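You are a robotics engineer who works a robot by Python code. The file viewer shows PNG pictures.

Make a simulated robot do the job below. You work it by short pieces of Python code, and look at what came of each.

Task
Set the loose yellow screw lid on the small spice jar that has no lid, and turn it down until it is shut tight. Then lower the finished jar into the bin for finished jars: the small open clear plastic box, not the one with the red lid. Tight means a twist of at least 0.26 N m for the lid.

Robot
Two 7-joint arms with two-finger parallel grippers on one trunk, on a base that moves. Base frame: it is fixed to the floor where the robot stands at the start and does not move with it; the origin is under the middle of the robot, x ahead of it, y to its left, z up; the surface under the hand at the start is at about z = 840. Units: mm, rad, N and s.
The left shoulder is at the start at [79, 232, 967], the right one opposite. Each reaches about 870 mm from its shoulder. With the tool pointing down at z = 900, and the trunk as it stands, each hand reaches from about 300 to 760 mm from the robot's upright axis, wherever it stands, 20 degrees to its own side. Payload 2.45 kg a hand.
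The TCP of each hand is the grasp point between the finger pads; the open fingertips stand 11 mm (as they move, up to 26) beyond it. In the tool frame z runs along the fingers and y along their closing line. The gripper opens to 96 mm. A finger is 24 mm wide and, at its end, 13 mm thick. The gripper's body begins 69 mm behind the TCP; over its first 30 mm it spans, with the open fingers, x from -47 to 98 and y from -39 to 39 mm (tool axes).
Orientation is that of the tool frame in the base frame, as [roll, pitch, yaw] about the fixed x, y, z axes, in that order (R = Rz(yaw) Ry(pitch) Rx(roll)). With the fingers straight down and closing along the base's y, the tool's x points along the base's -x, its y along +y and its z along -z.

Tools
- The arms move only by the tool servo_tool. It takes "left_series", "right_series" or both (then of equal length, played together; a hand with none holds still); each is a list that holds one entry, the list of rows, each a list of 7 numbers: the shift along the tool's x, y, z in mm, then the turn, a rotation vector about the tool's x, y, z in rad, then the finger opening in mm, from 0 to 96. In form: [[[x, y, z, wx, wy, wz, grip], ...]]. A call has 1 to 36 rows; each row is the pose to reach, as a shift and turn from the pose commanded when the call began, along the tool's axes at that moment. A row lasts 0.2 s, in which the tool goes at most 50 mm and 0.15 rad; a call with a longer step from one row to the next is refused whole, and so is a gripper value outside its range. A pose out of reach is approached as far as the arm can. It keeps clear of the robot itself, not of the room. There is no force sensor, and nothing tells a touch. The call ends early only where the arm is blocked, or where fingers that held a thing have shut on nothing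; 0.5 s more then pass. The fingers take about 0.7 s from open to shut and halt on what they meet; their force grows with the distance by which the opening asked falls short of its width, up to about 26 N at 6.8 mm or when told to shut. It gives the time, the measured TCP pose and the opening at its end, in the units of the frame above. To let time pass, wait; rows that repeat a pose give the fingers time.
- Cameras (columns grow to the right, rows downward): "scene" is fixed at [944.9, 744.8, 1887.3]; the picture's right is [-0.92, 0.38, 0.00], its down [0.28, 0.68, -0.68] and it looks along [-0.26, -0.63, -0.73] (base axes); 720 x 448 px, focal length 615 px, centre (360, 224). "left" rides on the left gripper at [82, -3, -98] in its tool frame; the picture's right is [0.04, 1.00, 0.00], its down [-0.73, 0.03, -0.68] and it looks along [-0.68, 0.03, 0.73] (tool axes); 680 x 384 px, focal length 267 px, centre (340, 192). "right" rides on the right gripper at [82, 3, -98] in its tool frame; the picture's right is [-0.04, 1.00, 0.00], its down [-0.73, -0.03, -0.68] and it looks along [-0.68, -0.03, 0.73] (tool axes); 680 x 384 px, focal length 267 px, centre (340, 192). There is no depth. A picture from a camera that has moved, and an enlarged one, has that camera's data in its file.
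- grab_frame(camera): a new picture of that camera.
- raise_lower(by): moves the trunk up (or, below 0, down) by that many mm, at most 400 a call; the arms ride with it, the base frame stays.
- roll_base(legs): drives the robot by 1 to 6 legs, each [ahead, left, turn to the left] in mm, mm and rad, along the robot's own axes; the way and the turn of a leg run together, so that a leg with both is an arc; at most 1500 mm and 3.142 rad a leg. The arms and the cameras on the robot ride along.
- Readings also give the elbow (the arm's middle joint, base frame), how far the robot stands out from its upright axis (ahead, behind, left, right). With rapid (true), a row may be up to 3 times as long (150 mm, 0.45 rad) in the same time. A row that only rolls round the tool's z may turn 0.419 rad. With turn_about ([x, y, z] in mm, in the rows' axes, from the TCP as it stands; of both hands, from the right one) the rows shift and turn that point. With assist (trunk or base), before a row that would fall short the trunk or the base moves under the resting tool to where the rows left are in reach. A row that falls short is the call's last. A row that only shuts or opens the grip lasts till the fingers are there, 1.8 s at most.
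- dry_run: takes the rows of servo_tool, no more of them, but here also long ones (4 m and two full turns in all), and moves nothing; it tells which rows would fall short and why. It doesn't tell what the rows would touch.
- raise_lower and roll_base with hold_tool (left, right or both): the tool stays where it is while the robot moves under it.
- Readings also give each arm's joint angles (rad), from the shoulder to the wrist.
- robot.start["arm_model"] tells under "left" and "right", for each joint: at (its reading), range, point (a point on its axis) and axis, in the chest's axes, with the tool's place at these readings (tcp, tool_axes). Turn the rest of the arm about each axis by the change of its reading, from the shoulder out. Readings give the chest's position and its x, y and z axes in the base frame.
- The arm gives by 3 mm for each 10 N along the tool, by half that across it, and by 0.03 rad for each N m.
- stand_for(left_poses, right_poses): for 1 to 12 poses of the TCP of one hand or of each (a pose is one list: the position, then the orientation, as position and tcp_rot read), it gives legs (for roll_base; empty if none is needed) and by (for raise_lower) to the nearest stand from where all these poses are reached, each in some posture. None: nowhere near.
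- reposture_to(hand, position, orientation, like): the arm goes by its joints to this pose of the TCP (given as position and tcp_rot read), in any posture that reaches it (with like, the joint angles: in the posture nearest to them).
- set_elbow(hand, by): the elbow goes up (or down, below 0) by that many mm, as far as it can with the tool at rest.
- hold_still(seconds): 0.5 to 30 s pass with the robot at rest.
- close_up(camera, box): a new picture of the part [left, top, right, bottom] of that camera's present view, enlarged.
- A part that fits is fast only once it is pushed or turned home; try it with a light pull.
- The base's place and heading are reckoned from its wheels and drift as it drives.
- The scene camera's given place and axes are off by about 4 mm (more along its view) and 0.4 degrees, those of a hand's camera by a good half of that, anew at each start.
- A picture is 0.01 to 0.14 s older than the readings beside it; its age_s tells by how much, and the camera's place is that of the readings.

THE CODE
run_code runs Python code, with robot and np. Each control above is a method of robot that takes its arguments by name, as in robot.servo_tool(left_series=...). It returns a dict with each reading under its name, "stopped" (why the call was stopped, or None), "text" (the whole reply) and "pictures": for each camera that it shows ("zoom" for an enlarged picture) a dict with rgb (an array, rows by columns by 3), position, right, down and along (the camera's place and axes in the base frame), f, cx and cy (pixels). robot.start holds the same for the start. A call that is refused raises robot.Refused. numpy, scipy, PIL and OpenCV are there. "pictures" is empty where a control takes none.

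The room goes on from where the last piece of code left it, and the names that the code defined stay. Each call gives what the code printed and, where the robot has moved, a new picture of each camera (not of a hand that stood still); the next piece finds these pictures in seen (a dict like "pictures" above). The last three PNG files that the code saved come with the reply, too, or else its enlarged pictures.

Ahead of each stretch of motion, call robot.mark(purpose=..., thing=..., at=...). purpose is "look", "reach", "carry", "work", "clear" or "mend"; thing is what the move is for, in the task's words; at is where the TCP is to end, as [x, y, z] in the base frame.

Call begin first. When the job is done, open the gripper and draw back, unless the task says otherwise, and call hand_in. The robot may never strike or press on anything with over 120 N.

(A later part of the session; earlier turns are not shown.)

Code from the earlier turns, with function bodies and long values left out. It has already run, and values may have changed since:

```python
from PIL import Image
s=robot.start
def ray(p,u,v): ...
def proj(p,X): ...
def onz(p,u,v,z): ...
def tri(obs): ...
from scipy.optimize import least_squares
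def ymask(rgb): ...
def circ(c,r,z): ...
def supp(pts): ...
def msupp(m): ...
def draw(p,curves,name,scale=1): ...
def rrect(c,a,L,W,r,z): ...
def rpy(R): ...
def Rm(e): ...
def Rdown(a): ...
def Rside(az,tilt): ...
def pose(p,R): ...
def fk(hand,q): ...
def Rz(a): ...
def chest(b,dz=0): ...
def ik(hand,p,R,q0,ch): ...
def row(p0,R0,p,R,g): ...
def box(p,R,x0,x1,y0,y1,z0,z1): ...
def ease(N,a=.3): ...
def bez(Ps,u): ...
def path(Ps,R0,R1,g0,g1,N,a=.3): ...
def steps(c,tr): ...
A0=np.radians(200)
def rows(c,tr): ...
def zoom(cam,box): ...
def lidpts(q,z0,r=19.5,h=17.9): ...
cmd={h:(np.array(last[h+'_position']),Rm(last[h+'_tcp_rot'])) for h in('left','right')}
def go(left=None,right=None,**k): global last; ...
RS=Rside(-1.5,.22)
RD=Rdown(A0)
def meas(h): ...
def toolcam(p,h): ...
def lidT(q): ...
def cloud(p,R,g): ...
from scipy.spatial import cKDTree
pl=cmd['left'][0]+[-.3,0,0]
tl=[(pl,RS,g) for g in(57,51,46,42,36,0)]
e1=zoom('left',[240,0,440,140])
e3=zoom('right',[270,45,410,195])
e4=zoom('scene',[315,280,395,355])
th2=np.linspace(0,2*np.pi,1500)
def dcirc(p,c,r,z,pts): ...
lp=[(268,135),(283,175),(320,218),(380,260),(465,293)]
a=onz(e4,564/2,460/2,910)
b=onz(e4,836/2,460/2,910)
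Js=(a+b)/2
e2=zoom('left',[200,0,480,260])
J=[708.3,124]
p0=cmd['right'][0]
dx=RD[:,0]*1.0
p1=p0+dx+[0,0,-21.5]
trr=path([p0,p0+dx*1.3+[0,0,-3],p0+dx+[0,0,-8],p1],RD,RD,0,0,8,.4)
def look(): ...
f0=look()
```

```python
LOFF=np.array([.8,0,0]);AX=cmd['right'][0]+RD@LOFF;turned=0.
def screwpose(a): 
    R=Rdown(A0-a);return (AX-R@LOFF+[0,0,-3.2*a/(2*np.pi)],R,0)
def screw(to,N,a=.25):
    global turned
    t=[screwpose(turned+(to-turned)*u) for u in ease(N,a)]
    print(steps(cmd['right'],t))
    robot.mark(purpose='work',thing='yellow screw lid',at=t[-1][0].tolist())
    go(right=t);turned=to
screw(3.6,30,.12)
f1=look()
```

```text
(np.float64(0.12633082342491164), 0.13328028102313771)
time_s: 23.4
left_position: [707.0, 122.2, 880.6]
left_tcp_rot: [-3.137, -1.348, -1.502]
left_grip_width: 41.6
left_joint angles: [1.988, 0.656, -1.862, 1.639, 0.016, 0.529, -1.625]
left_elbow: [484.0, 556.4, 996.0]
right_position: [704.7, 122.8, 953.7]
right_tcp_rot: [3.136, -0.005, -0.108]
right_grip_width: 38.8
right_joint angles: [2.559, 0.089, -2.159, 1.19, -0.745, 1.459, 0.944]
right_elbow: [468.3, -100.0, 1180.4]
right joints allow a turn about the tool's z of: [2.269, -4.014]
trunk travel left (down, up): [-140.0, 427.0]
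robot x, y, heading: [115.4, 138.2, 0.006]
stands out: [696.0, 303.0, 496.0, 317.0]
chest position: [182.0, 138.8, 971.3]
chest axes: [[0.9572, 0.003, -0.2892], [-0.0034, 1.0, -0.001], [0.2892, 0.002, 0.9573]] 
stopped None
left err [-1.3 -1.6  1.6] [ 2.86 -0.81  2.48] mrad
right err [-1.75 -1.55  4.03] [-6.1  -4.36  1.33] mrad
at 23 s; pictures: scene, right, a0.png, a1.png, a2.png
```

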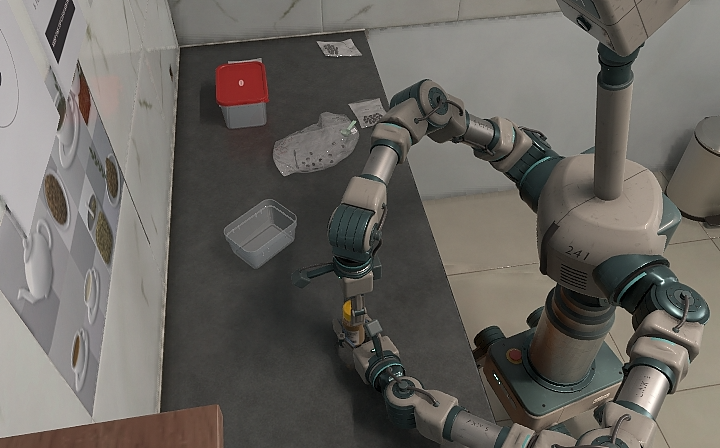

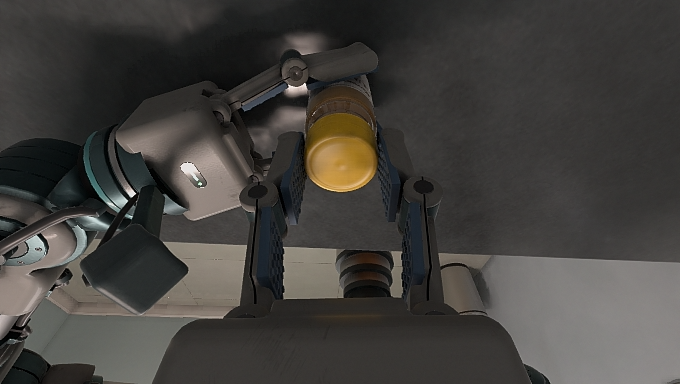

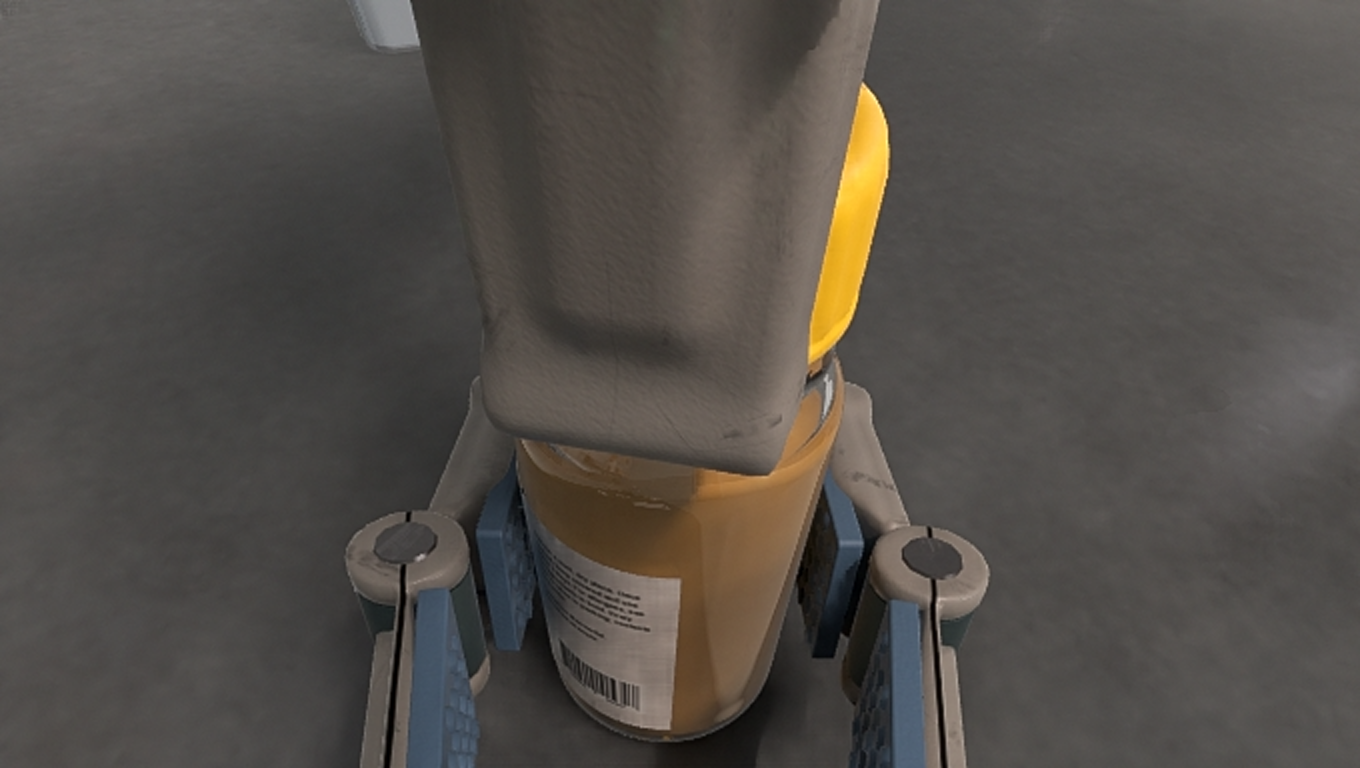

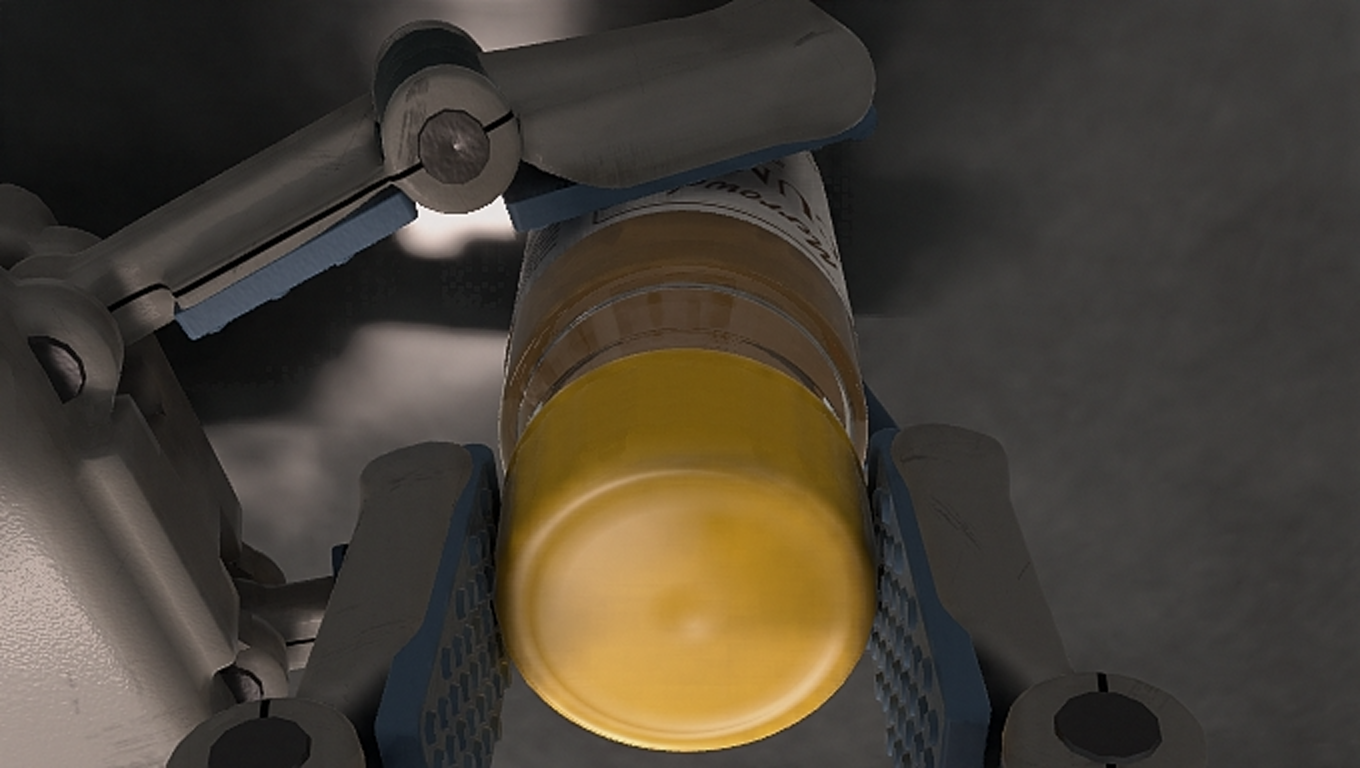

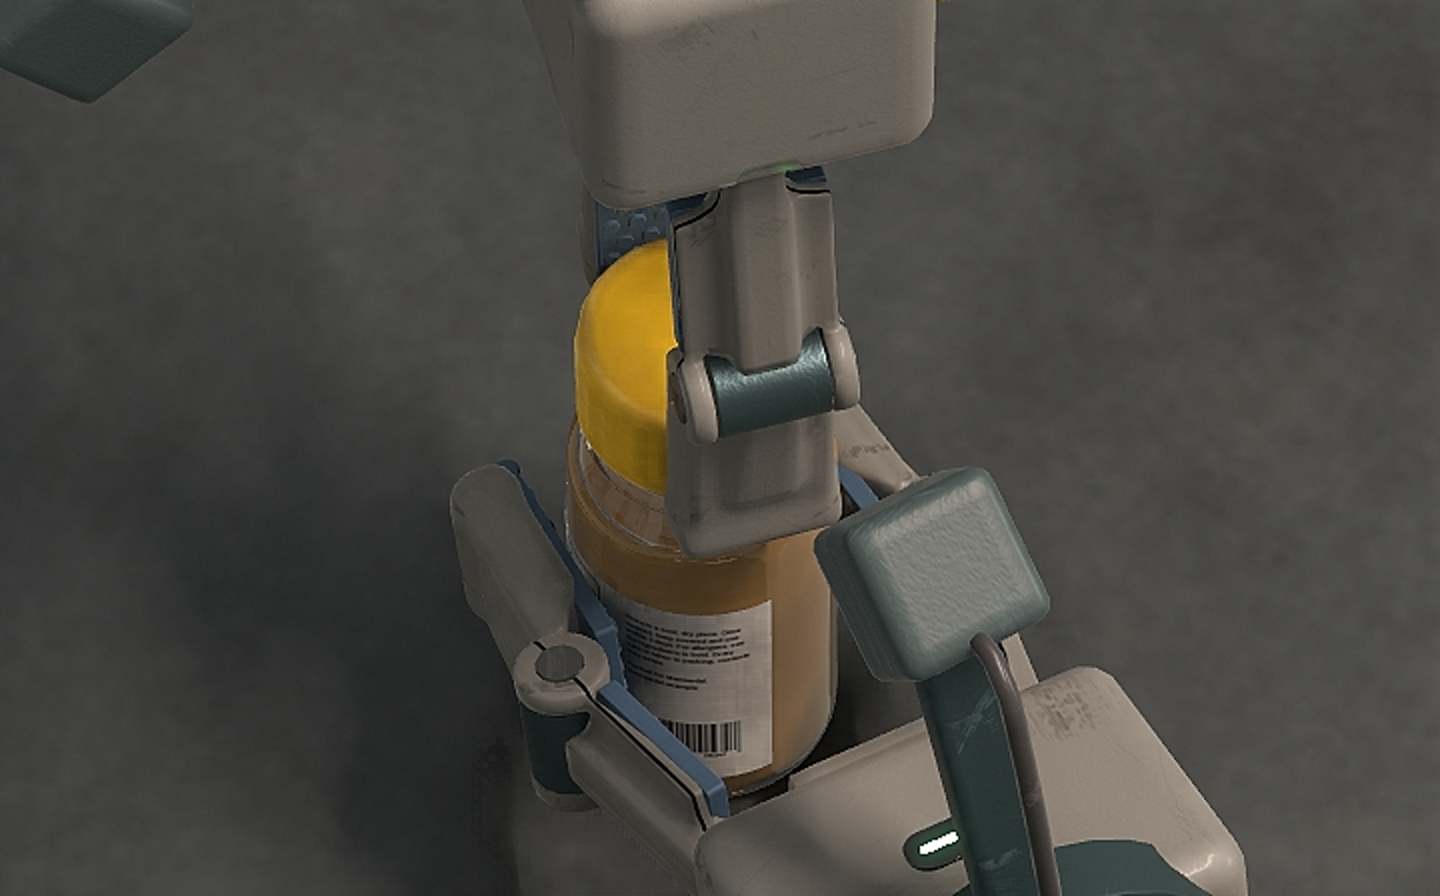

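```python
screw(4.9,12,.22)
f2=look()
```

```text
(np.float64(0.12563598214047103), 0.13254644999032145)
time_s: 26.2
left_position: [706.1, 123.3, 880.9]
left_tcp_rot: [-3.135, -1.353, -1.519]
left_grip_width: 41.0
left_joint angles: [1.981, 0.656, -1.854, 1.63, 0.017, 0.55, -1.634]
left_elbow: [484.8, 556.7, 991.9]
right_position: [705.5, 123.7, 953.0]
right_tcp_rot: [3.136, -0.003, -1.396]
right_grip_width: 38.8
right_joint angles: [2.552, 0.091, -2.149, 1.183, -0.75, 1.468, 2.238]
right_elbow: [474.4, -96.8, 1172.9]
right joints allow a turn about the tool's z of: [0.873, -5.411]
trunk travel left (down, up): [-140.0, 427.0]
robot x, y, heading: [115.4, 138.2, 0.006]
stands out: [642.0, 303.0, 496.0, 317.0]
chest position: [182.2, 138.8, 970.9]
chest axes: [[0.957, 0.003, -0.29], [-0.0035, 1.0, -0.001], [0.29, 0.002, 0.957]] 
stopped None
left err [-2.2 -0.5  1.9] [ -2.11  -1.56 -12.56] mrad
right err [-1.61 -1.35  4.  ] [-3.89  5.01 13.33] mrad
at 26 s; pictures: scene, right, a0.png, a1.png, a2.png
```

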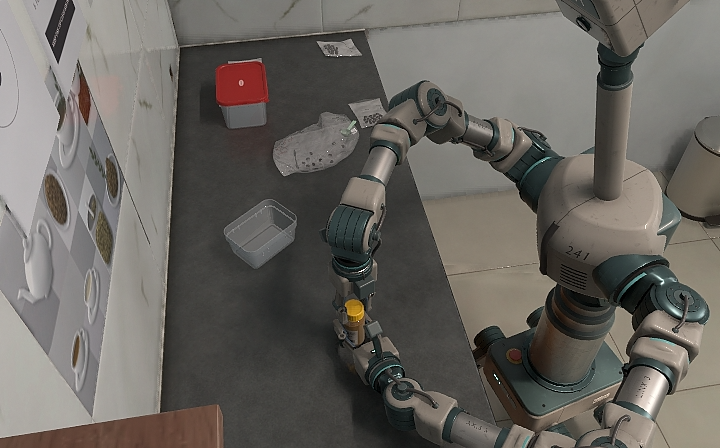

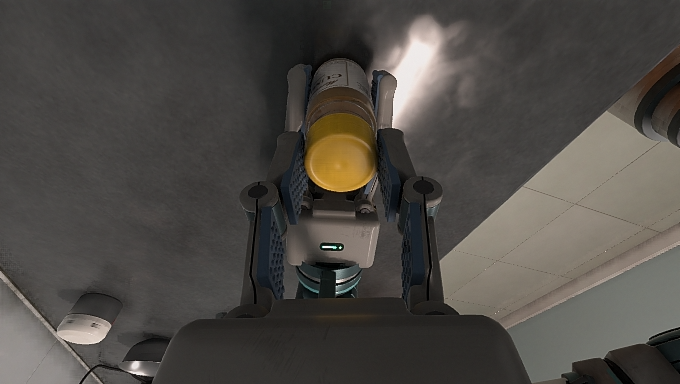

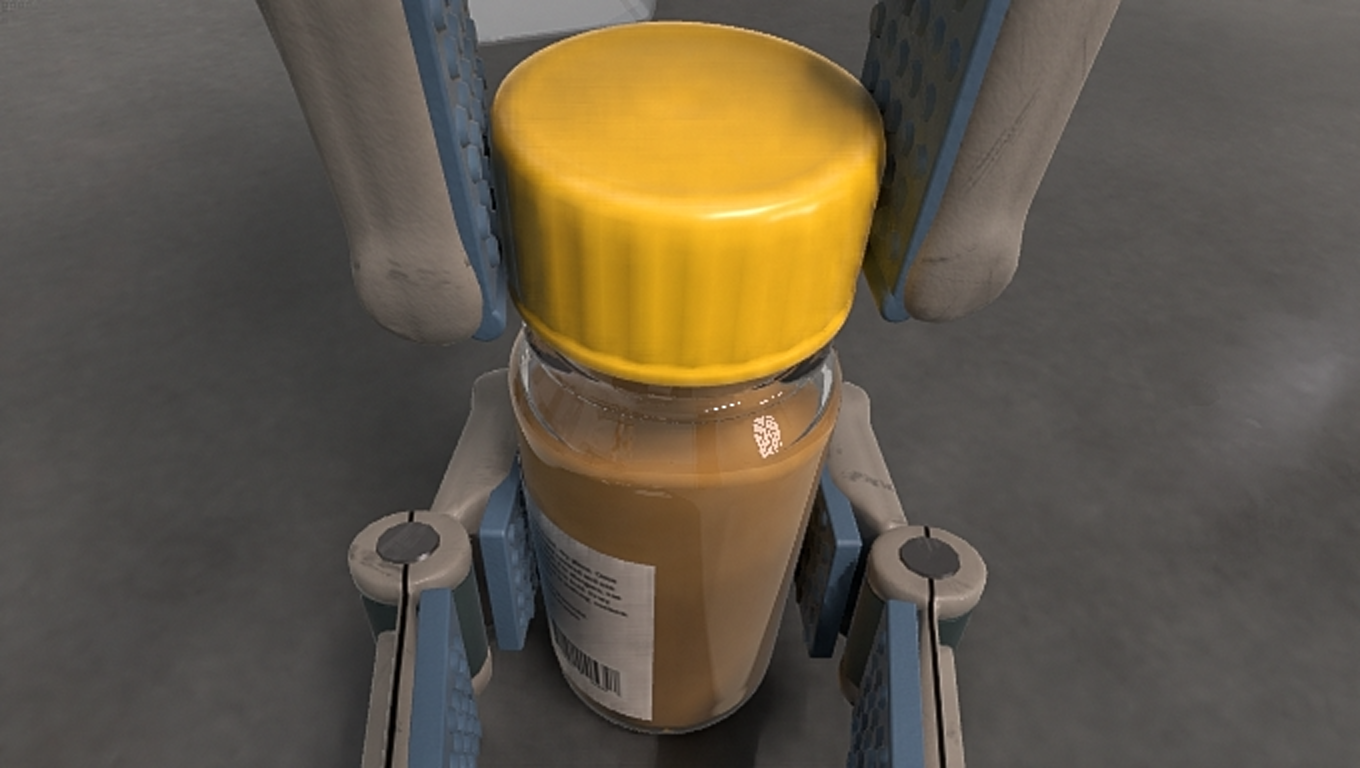

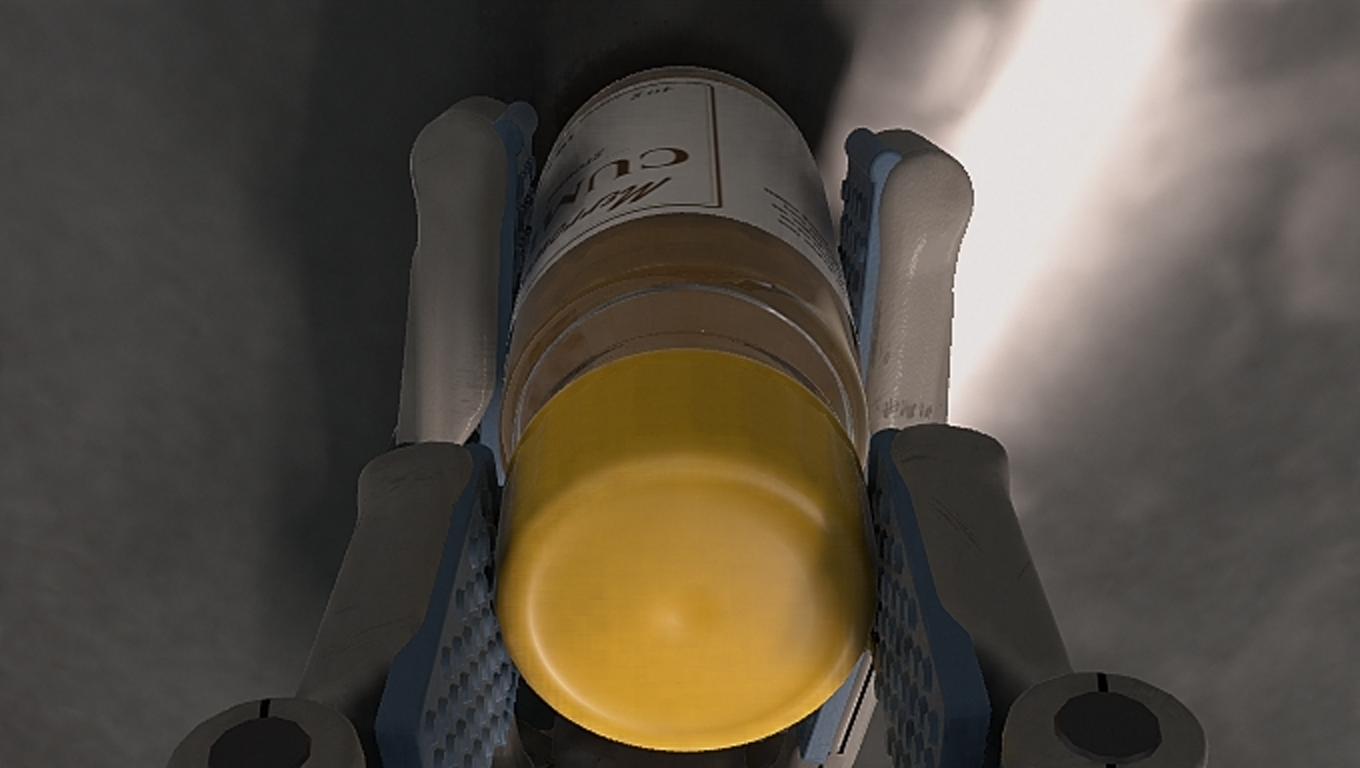

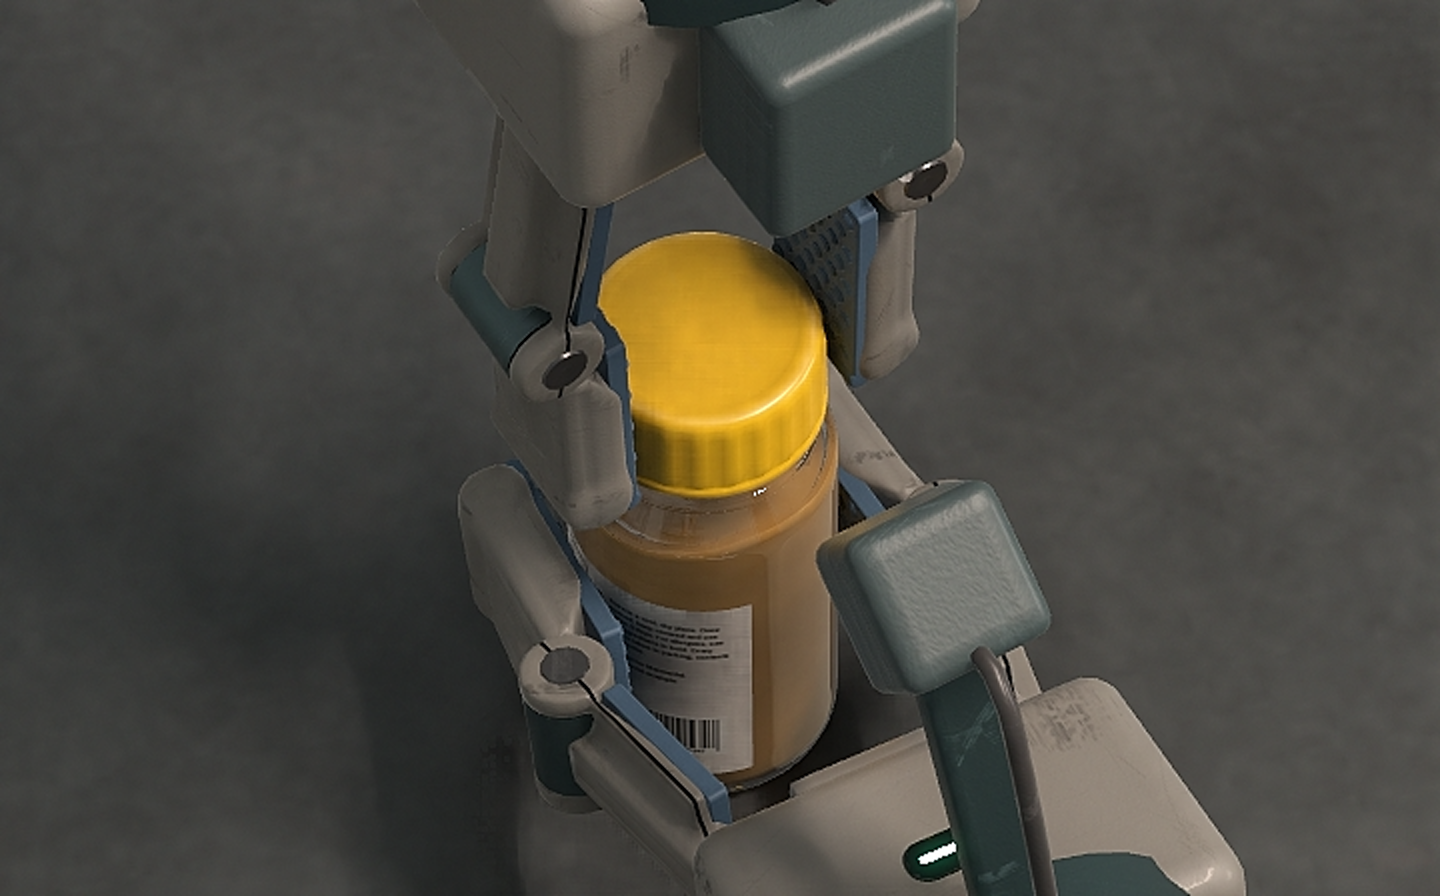

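```python
RC=cmd['right'][1];p0=cmd['right'][0];pl=cmd['left'][0]
BIN=np.array([790,-181,1040.])
back=pl-RS[:,2]*190+[0,0,40]
N=23
trr=[(p0,RC,0)]*3+path([p0,p0+[0,0,110],p0+[5,-20,125],BIN+[-25,90,25],BIN],RC,RC,0,0,N-3,.3)
tl=[(pl,RS,52),(pl,RS,68)]+path([pl,pl-RS[:,2]*90,back],RS,RS,74,96,12,.35);tl+=[tl[-1]]*(N-len(tl))
print(steps(cmd['right'],trr),steps(cmd['left'],tl))
print([round(cKDTree(cloud(*a)).query(cloud(*b))[0].min()) for a,b in zip(tl,trr)])
print([(round(p[1]),round(p[2]-112.3)) for p,_,_ in trr])
robot.mark(purpose='carry',thing='finished jar',at=BIN.tolist())
go(left=tl,right=trr)
h1=zoom('right',[200,0,480,200]);h2=zoom('scene',[205,150,325,285])
for i,z in enumerate((h1,h2)): draw(z,[circ(BIN-[4.3*i,-i,0],21.7,843)],f'a{i}.png',2)
```

```text
(np.float64(26.159780317415365), 0.0) (np.float64(23.907132600110227), 0.0)
[18, 18, 19, 27, 34, 45, 63, 89, 121, 157, 194, 230, 262, 289, 314, 338, 363, 386, 406, 422, 433, 440, 441]
[(125, 837), (125, 837), (125, 837), (125, 839), (125, 846), (125, 860), (123, 879), (117, 902), (103, 923), (81, 936), (57, 944), (32, 947), (7, 949), (-18, 949), (-44, 948), (-69, 946), (-94, 943), (-119, 940), (-141, 936), (-159, 933), (-172, 930), (-179, 928), (-181, 928)]
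time_s: 32.1
left_position: [693.5, 306.4, 962.9]
left_tcp_rot: [-3.131, -1.356, -1.515]
left_grip_width: 95.9
left_joint angles: [2.199, 1.025, -1.92, 1.621, -0.047, 0.946, -1.501]
left_elbow: [388.8, 646.7, 1026.5]
right_position: [790.8, -183.1, 1042.0]
right_tcp_rot: [3.137, -0.001, -1.411]
right_grip_width: 38.8
right_joint angles: [2.428, 0.297, -2.203, 0.403, -0.96, 1.902, 1.45]
right_elbow: [487.4, -171.4, 1134.2]
left joints allow a turn about the tool's z of: [2.094, -4.887]
right joints allow a turn about the tool's z of: [1.745, -4.363]
trunk travel left (down, up): [-140.0, 427.0]
robot x, y, heading: [115.5, 138.2, 0.006]
stands out: [712.0, 303.0, 586.0, 431.0]
chest position: [183.1, 138.6, 972.5]
chest axes: [[0.9571, 0.0031, -0.2898], [-0.0034, 1.0, -0.0007], [0.2898, 0.0016, 0.9571]] 
stopped None
left err [-1.68 -2.36  2.44] [-5.05 -2.61 -4.66] mrad
right err [ 0.8 -2.1  2. ] [-1.72  4.37 -1.66] mrad
at 32 s; pictures: scene, right, left, a0.png, a1.png
```

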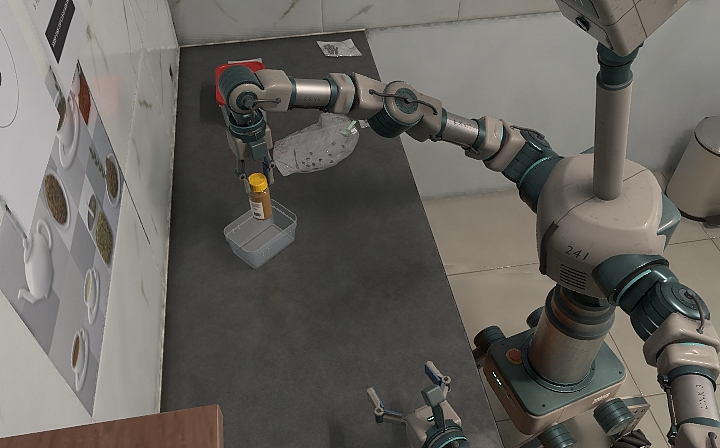

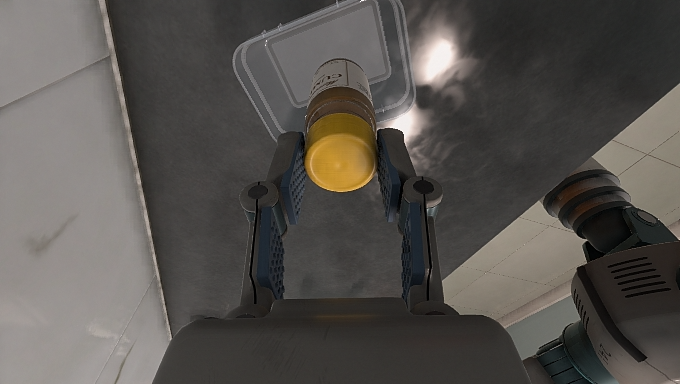

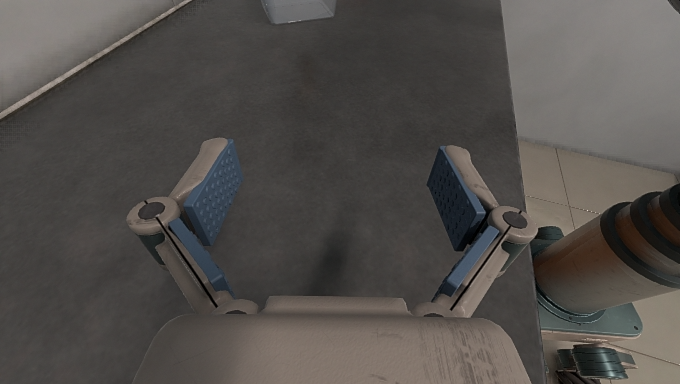

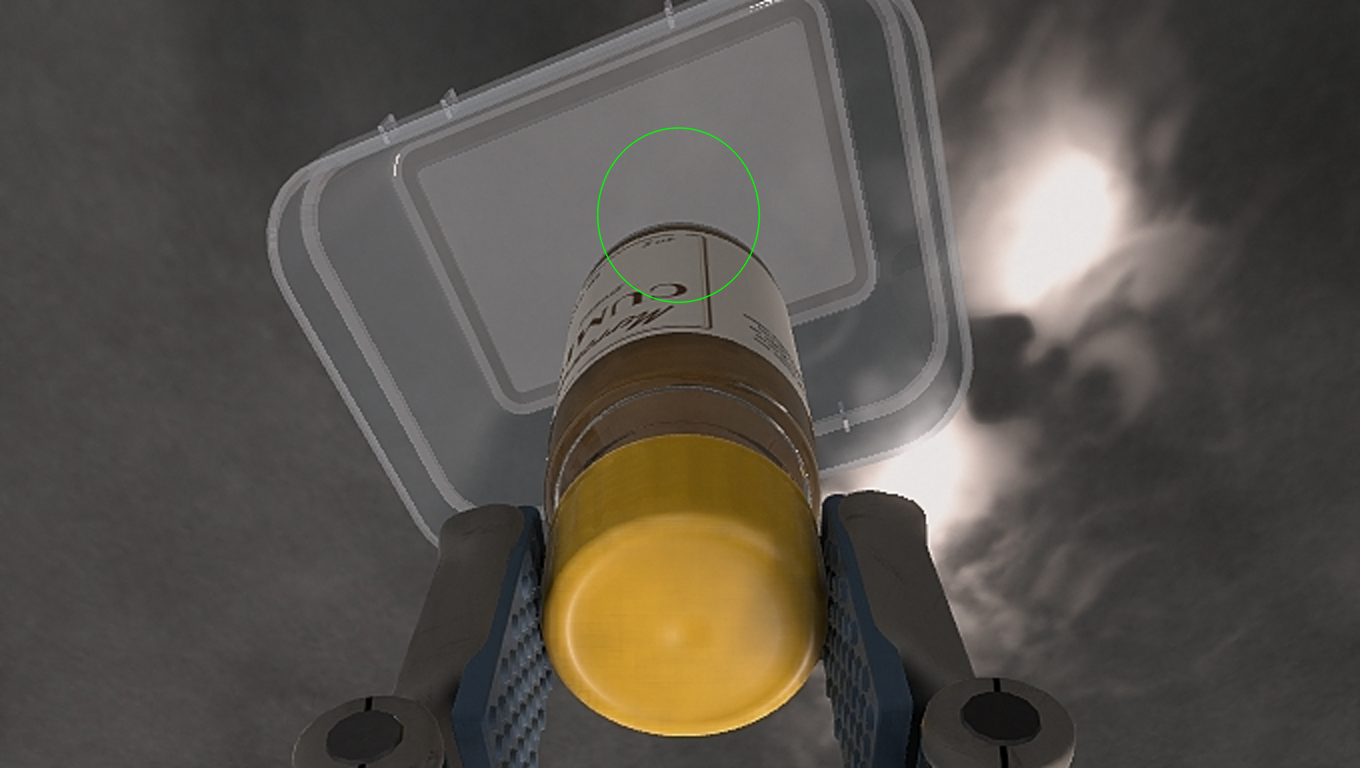

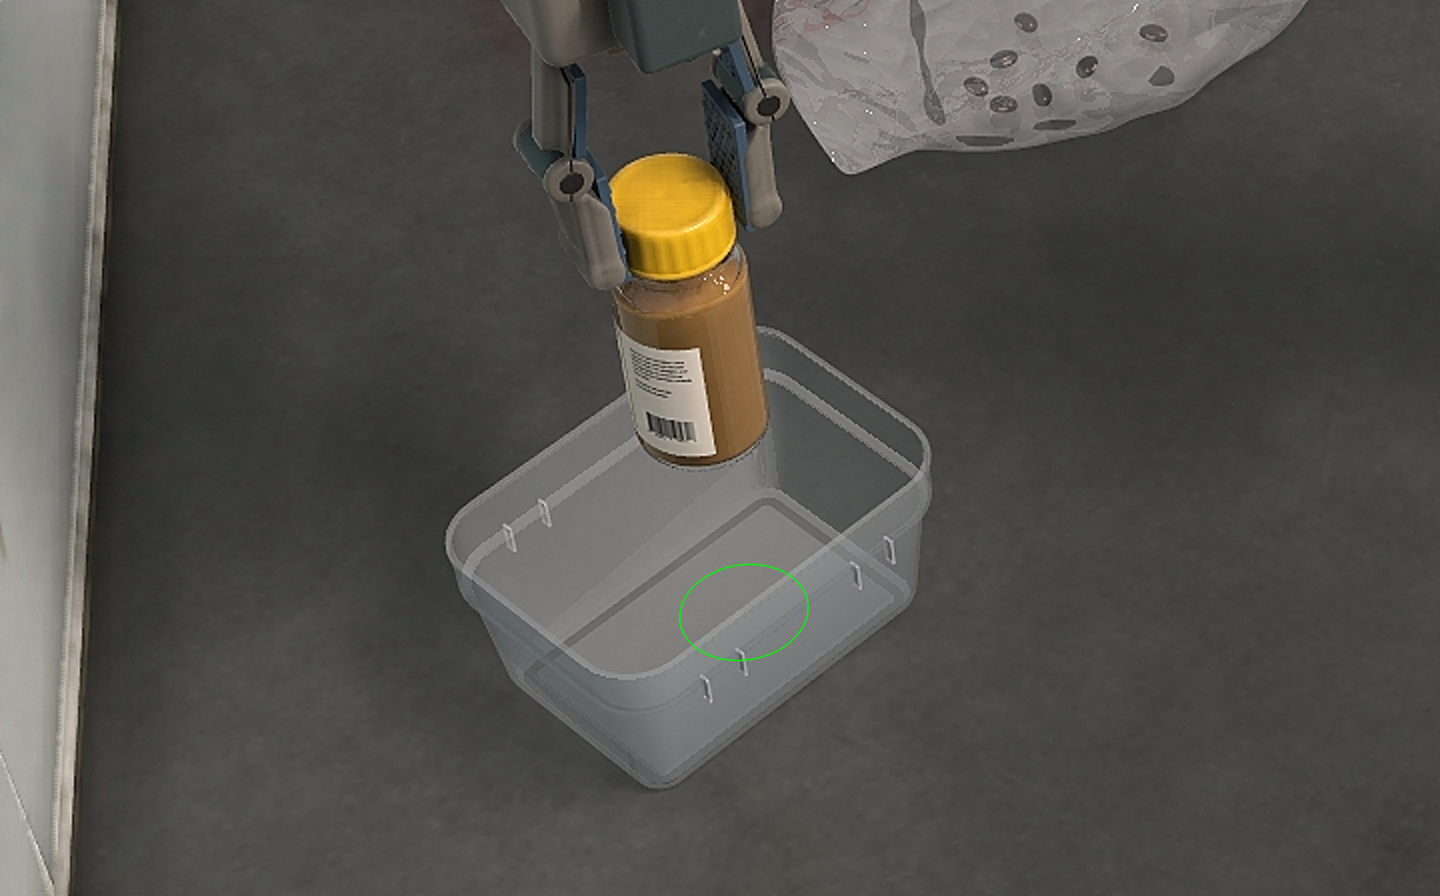

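```python
p0=cmd['right'][0];p1=np.array([790.5,-180.5,952.])
robot.mark(purpose='carry',thing='finished jar',at=p1.tolist())
go(right=path([p0,p1],RC,RC,0,0,10,.45))
h1=zoom('right',[200,0,480,200]);h2=zoom('scene',[205,150,325,285]);h3=zoom('left',[245,0,355,50])
for i,z in enumerate((h1,h2,h3)): draw(z,[],f'a{i}.png',2)
```

```text
time_s: 34.2
left_position: [693.2, 306.3, 963.1]
left_tcp_rot: [-3.128, -1.354, -1.518]
left_grip_width: 95.9
left_joint angles: [2.199, 1.025, -1.92, 1.621, -0.047, 0.946, -1.501]
left_elbow: [388.8, 646.7, 1026.5]
right_position: [790.4, -183.4, 953.5]
right_tcp_rot: [-3.139, -0.001, -1.41]
right_grip_width: 38.8
right_joint angles: [2.424, 0.49, -2.197, 0.862, -0.99, 1.653, 1.653]
right_elbow: [473.8, -234.9, 1122.6]
right joints allow a turn about the tool's z of: [1.396, -4.712]
trunk travel left (down, up): [-140.0, 427.0]
robot x, y, heading: [115.5, 138.2, 0.006]
stands out: [717.0, 303.0, 586.0, 448.0]
chest position: [182.7, 138.5, 972.5]
chest axes: [[0.9572, 0.0031, -0.2894], [-0.0035, 1.0, -0.0006], [0.2894, 0.0016, 0.9572]] 
stopped None
left err [-1.98 -2.46  2.64] [-3.02 -3.14 -4.73] mrad
right err [-0.1 -2.9  1.5] [-0.57 -2.72 -0.66] mrad
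at 34 s; pictures: scene, right, a0.png, a1.png, a2.png
```

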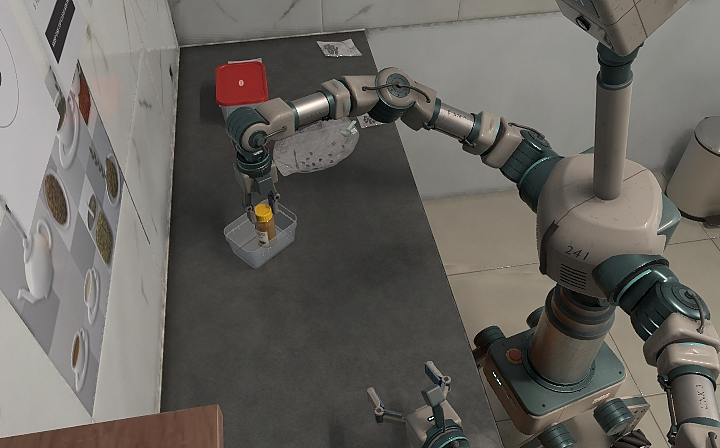

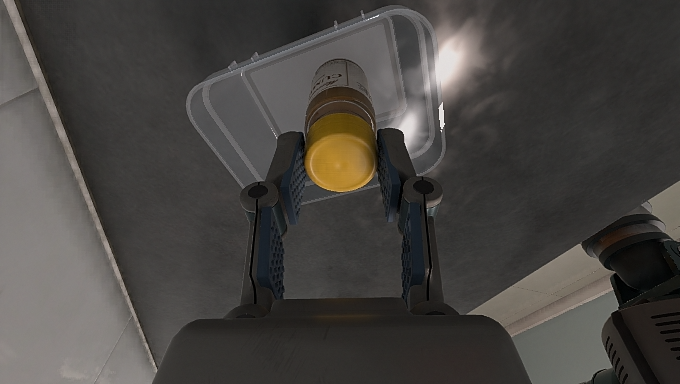

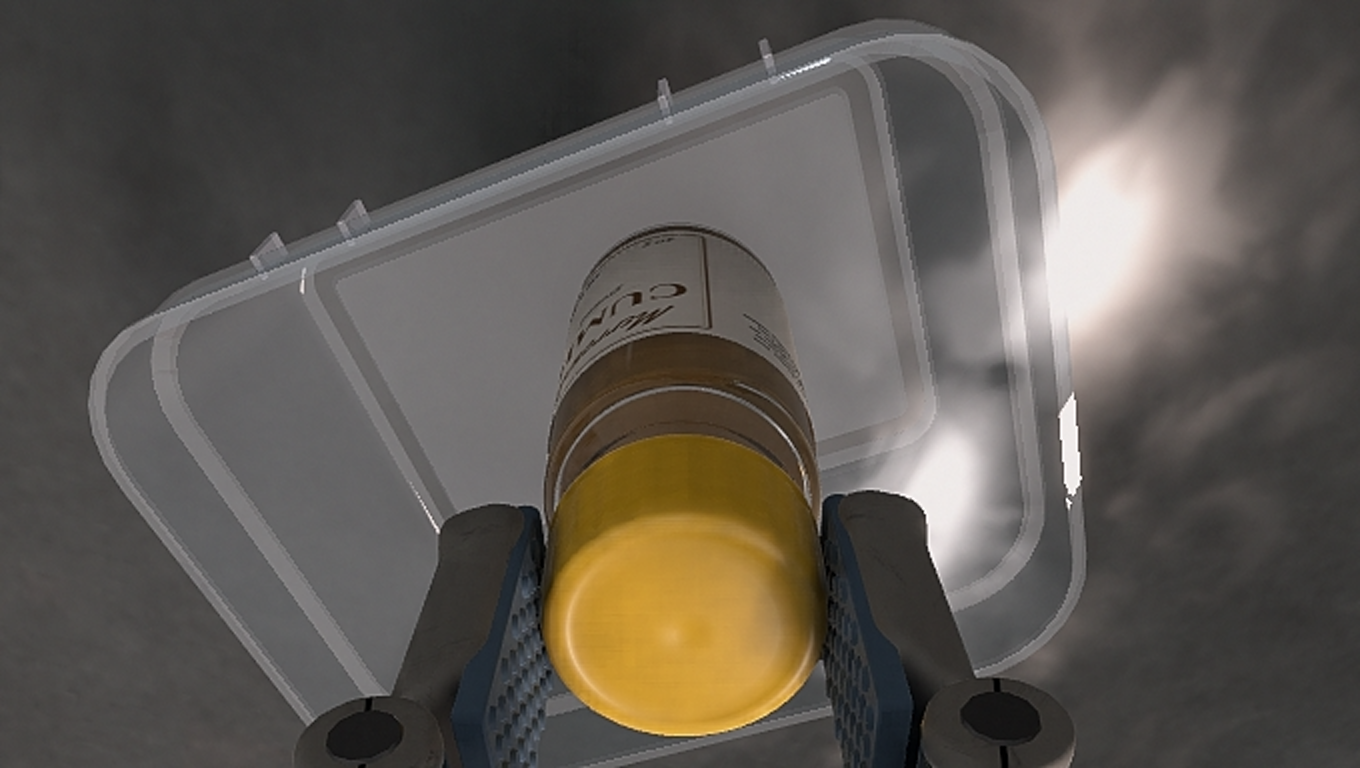

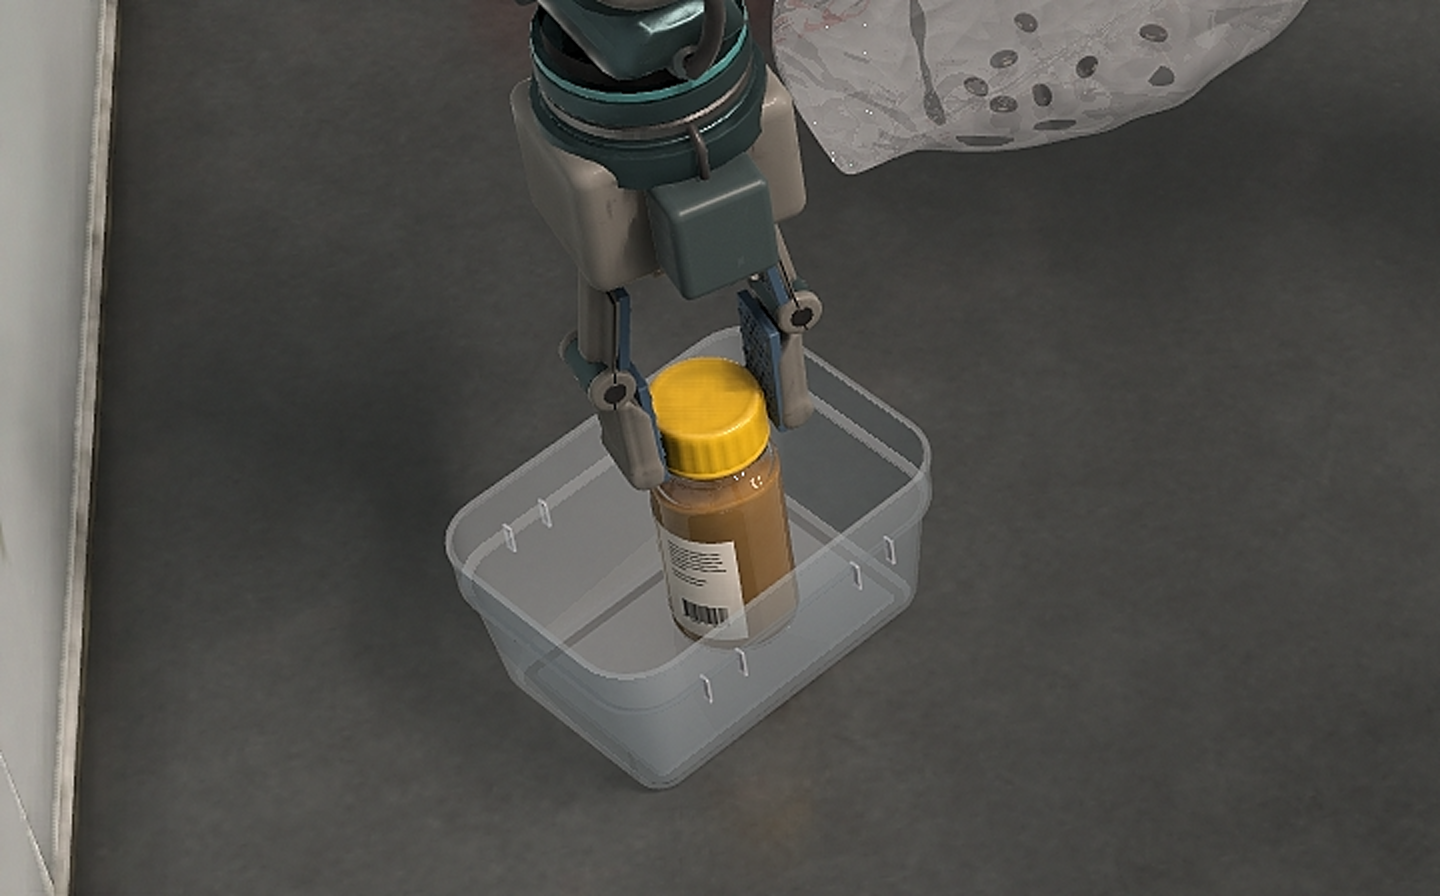

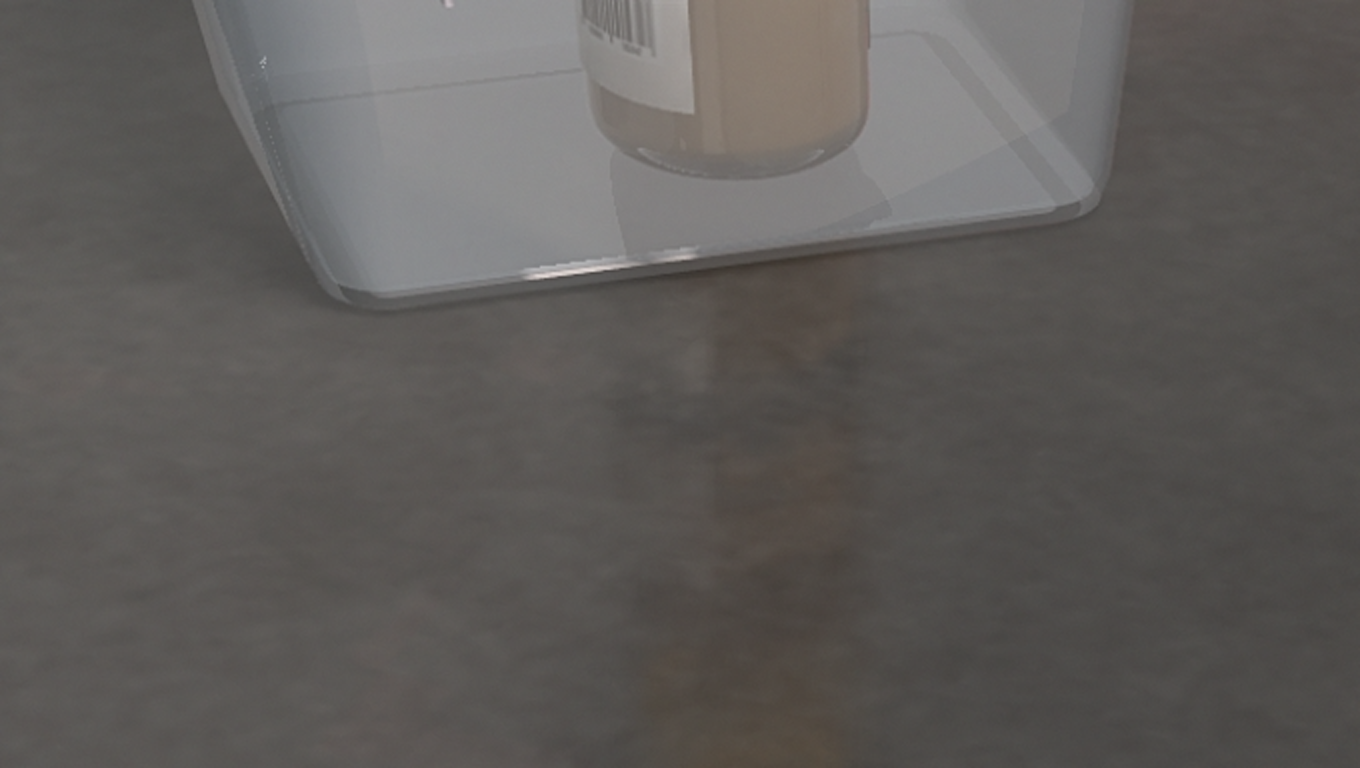

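```python
p0=cmd['right'][0];p1=np.array([640,-170,1065.])
t=[(p0,RC,42),(p0,RC,56)]+path([p0,p0+[0,0,80],p0+[-30,0,110],p1],RC,RC,68,96,12,.35)
print([(np.round(p-p0).tolist(),round(g)) for p,_,g in t])
robot.mark(purpose='clear',thing='finished jar',at=p1.tolist())
go(right=t)
h2=zoom('scene',[205,175,325,285]);draw(h2,[],'a0.png',2)
now=robot.grab_frame(camera='scene')['pictures']['scene']['rgb']
Image.fromarray(np.clip(np.abs(now.astype(int)-s['pictures']['scene']['rgb'])*3,0,255).astype(np.uint8)).save('a1.png')
```

```text
[([0.0, 0.0, 0.0], 42), ([0.0, 0.0, 0.0], 56), ([-0.0, 0.0, 3.0], 68), ([-0.0, 0.0, 14.0], 70), ([-2.0, 0.0, 34.0], 72), ([-9.0, 0.0, 57.0], 75), ([-23.0, 1.0, 79.0], 79), ([-44.0, 2.0, 94.0], 82), ([-68.0, 4.0, 103.0], 85), ([-93.0, 6.0, 108.0], 89), ([-117.0, 8.0, 111.0], 92), ([-136.0, 9.0, 112.0], 94), ([-147.0, 10.0, 113.0], 96), ([-150.0, 10.0, 113.0], 96)]
time_s: 38.1
left_position: [693.5, 305.9, 962.8]
left_tcp_rot: [-3.13, -1.356, -1.514]
left_grip_width: 95.9
left_joint angles: [2.199, 1.023, -1.918, 1.618, -0.047, 0.948, -1.501]
left_elbow: [391.8, 648.7, 1024.9]
right_position: [637.2, -169.8, 1066.0]
right_tcp_rot: [-3.137, 0.0, -1.414]
right_grip_width: 95.6
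right_joint angles: [2.81, 0.77, -2.103, 1.438, -0.962, 1.834, 1.988]
right_elbow: [364.9, -313.4, 1173.1]
right joints allow a turn about the tool's z of: [1.047, -5.061]
trunk travel left (down, up): [-140.0, 427.0]
robot x, y, heading: [115.4, 138.2, 0.006]
stands out: [644.0, 303.0, 585.0, 532.0]
chest position: [182.8, 138.4, 970.7]
chest axes: [[0.957, 0.0032, -0.2902], [-0.0034, 1.0, -0.0002], [0.2902, 0.0012, 0.957]] 
stopped None
left err [-1.68 -2.86  2.34] [-5.03 -2.83 -2.68] mrad
right err [-2.8  0.2  1. ] [ 0.73 -4.53 -4.66] mrad
at 38 s; pictures: scene, right, a0.png, a1.png
```

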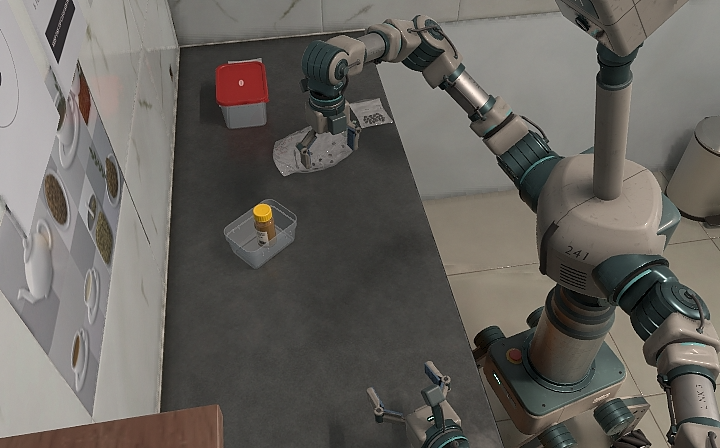

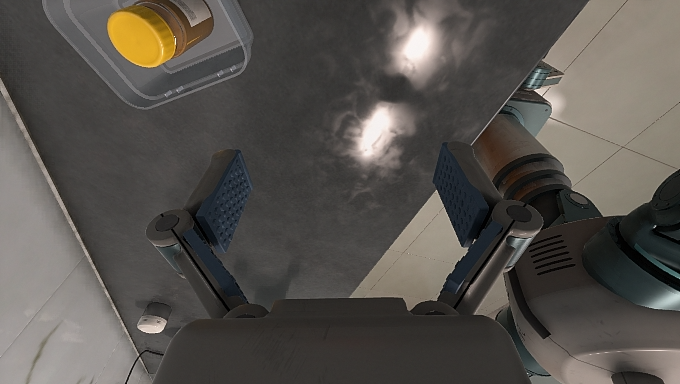

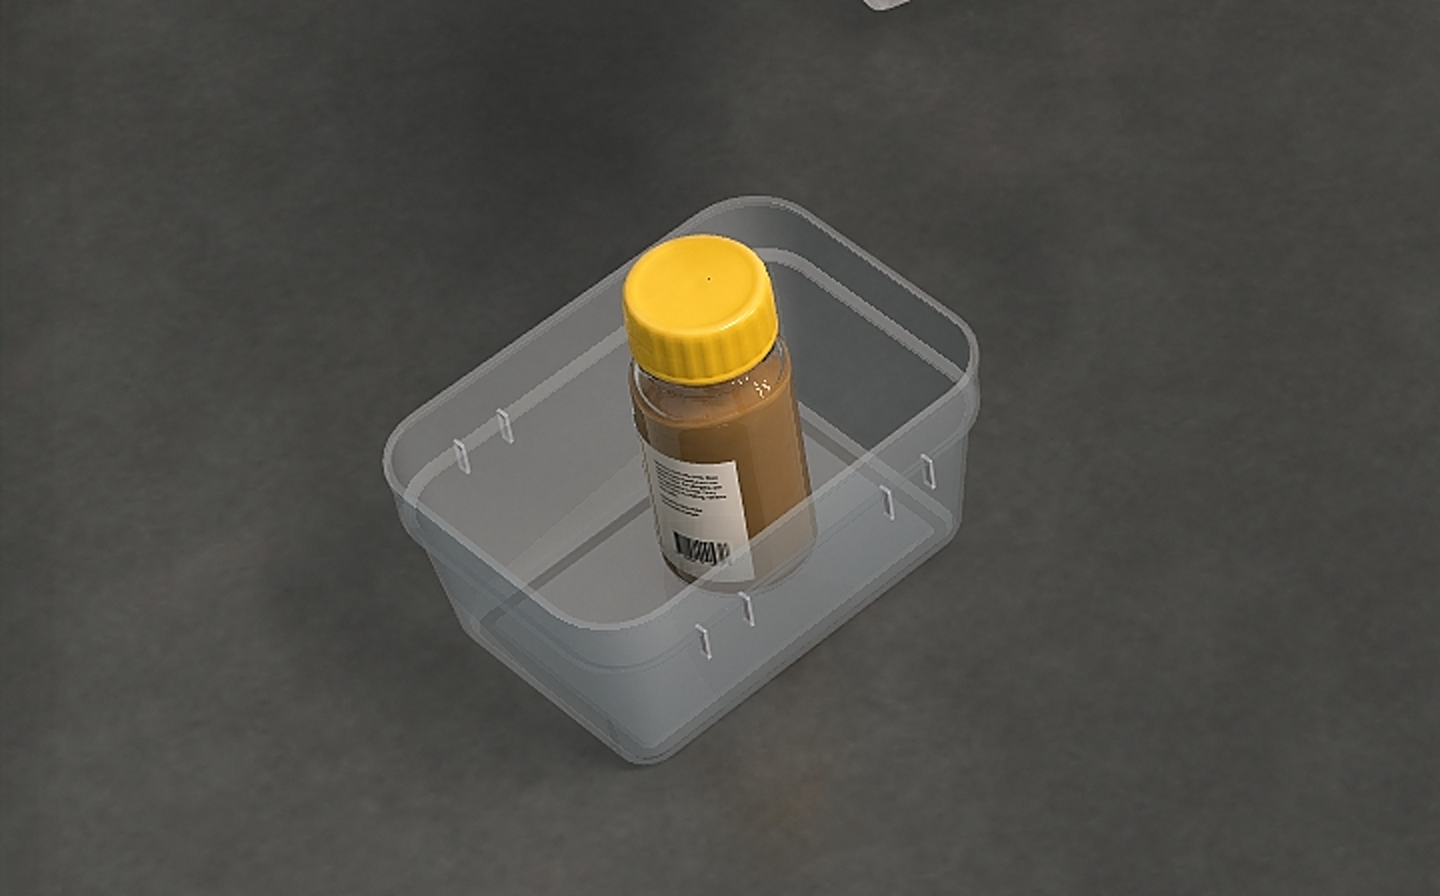

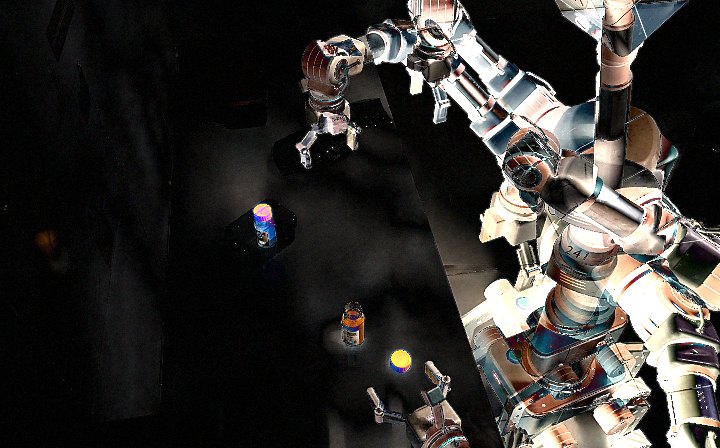

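Request:
hand_in()

```text
Handed in.
```

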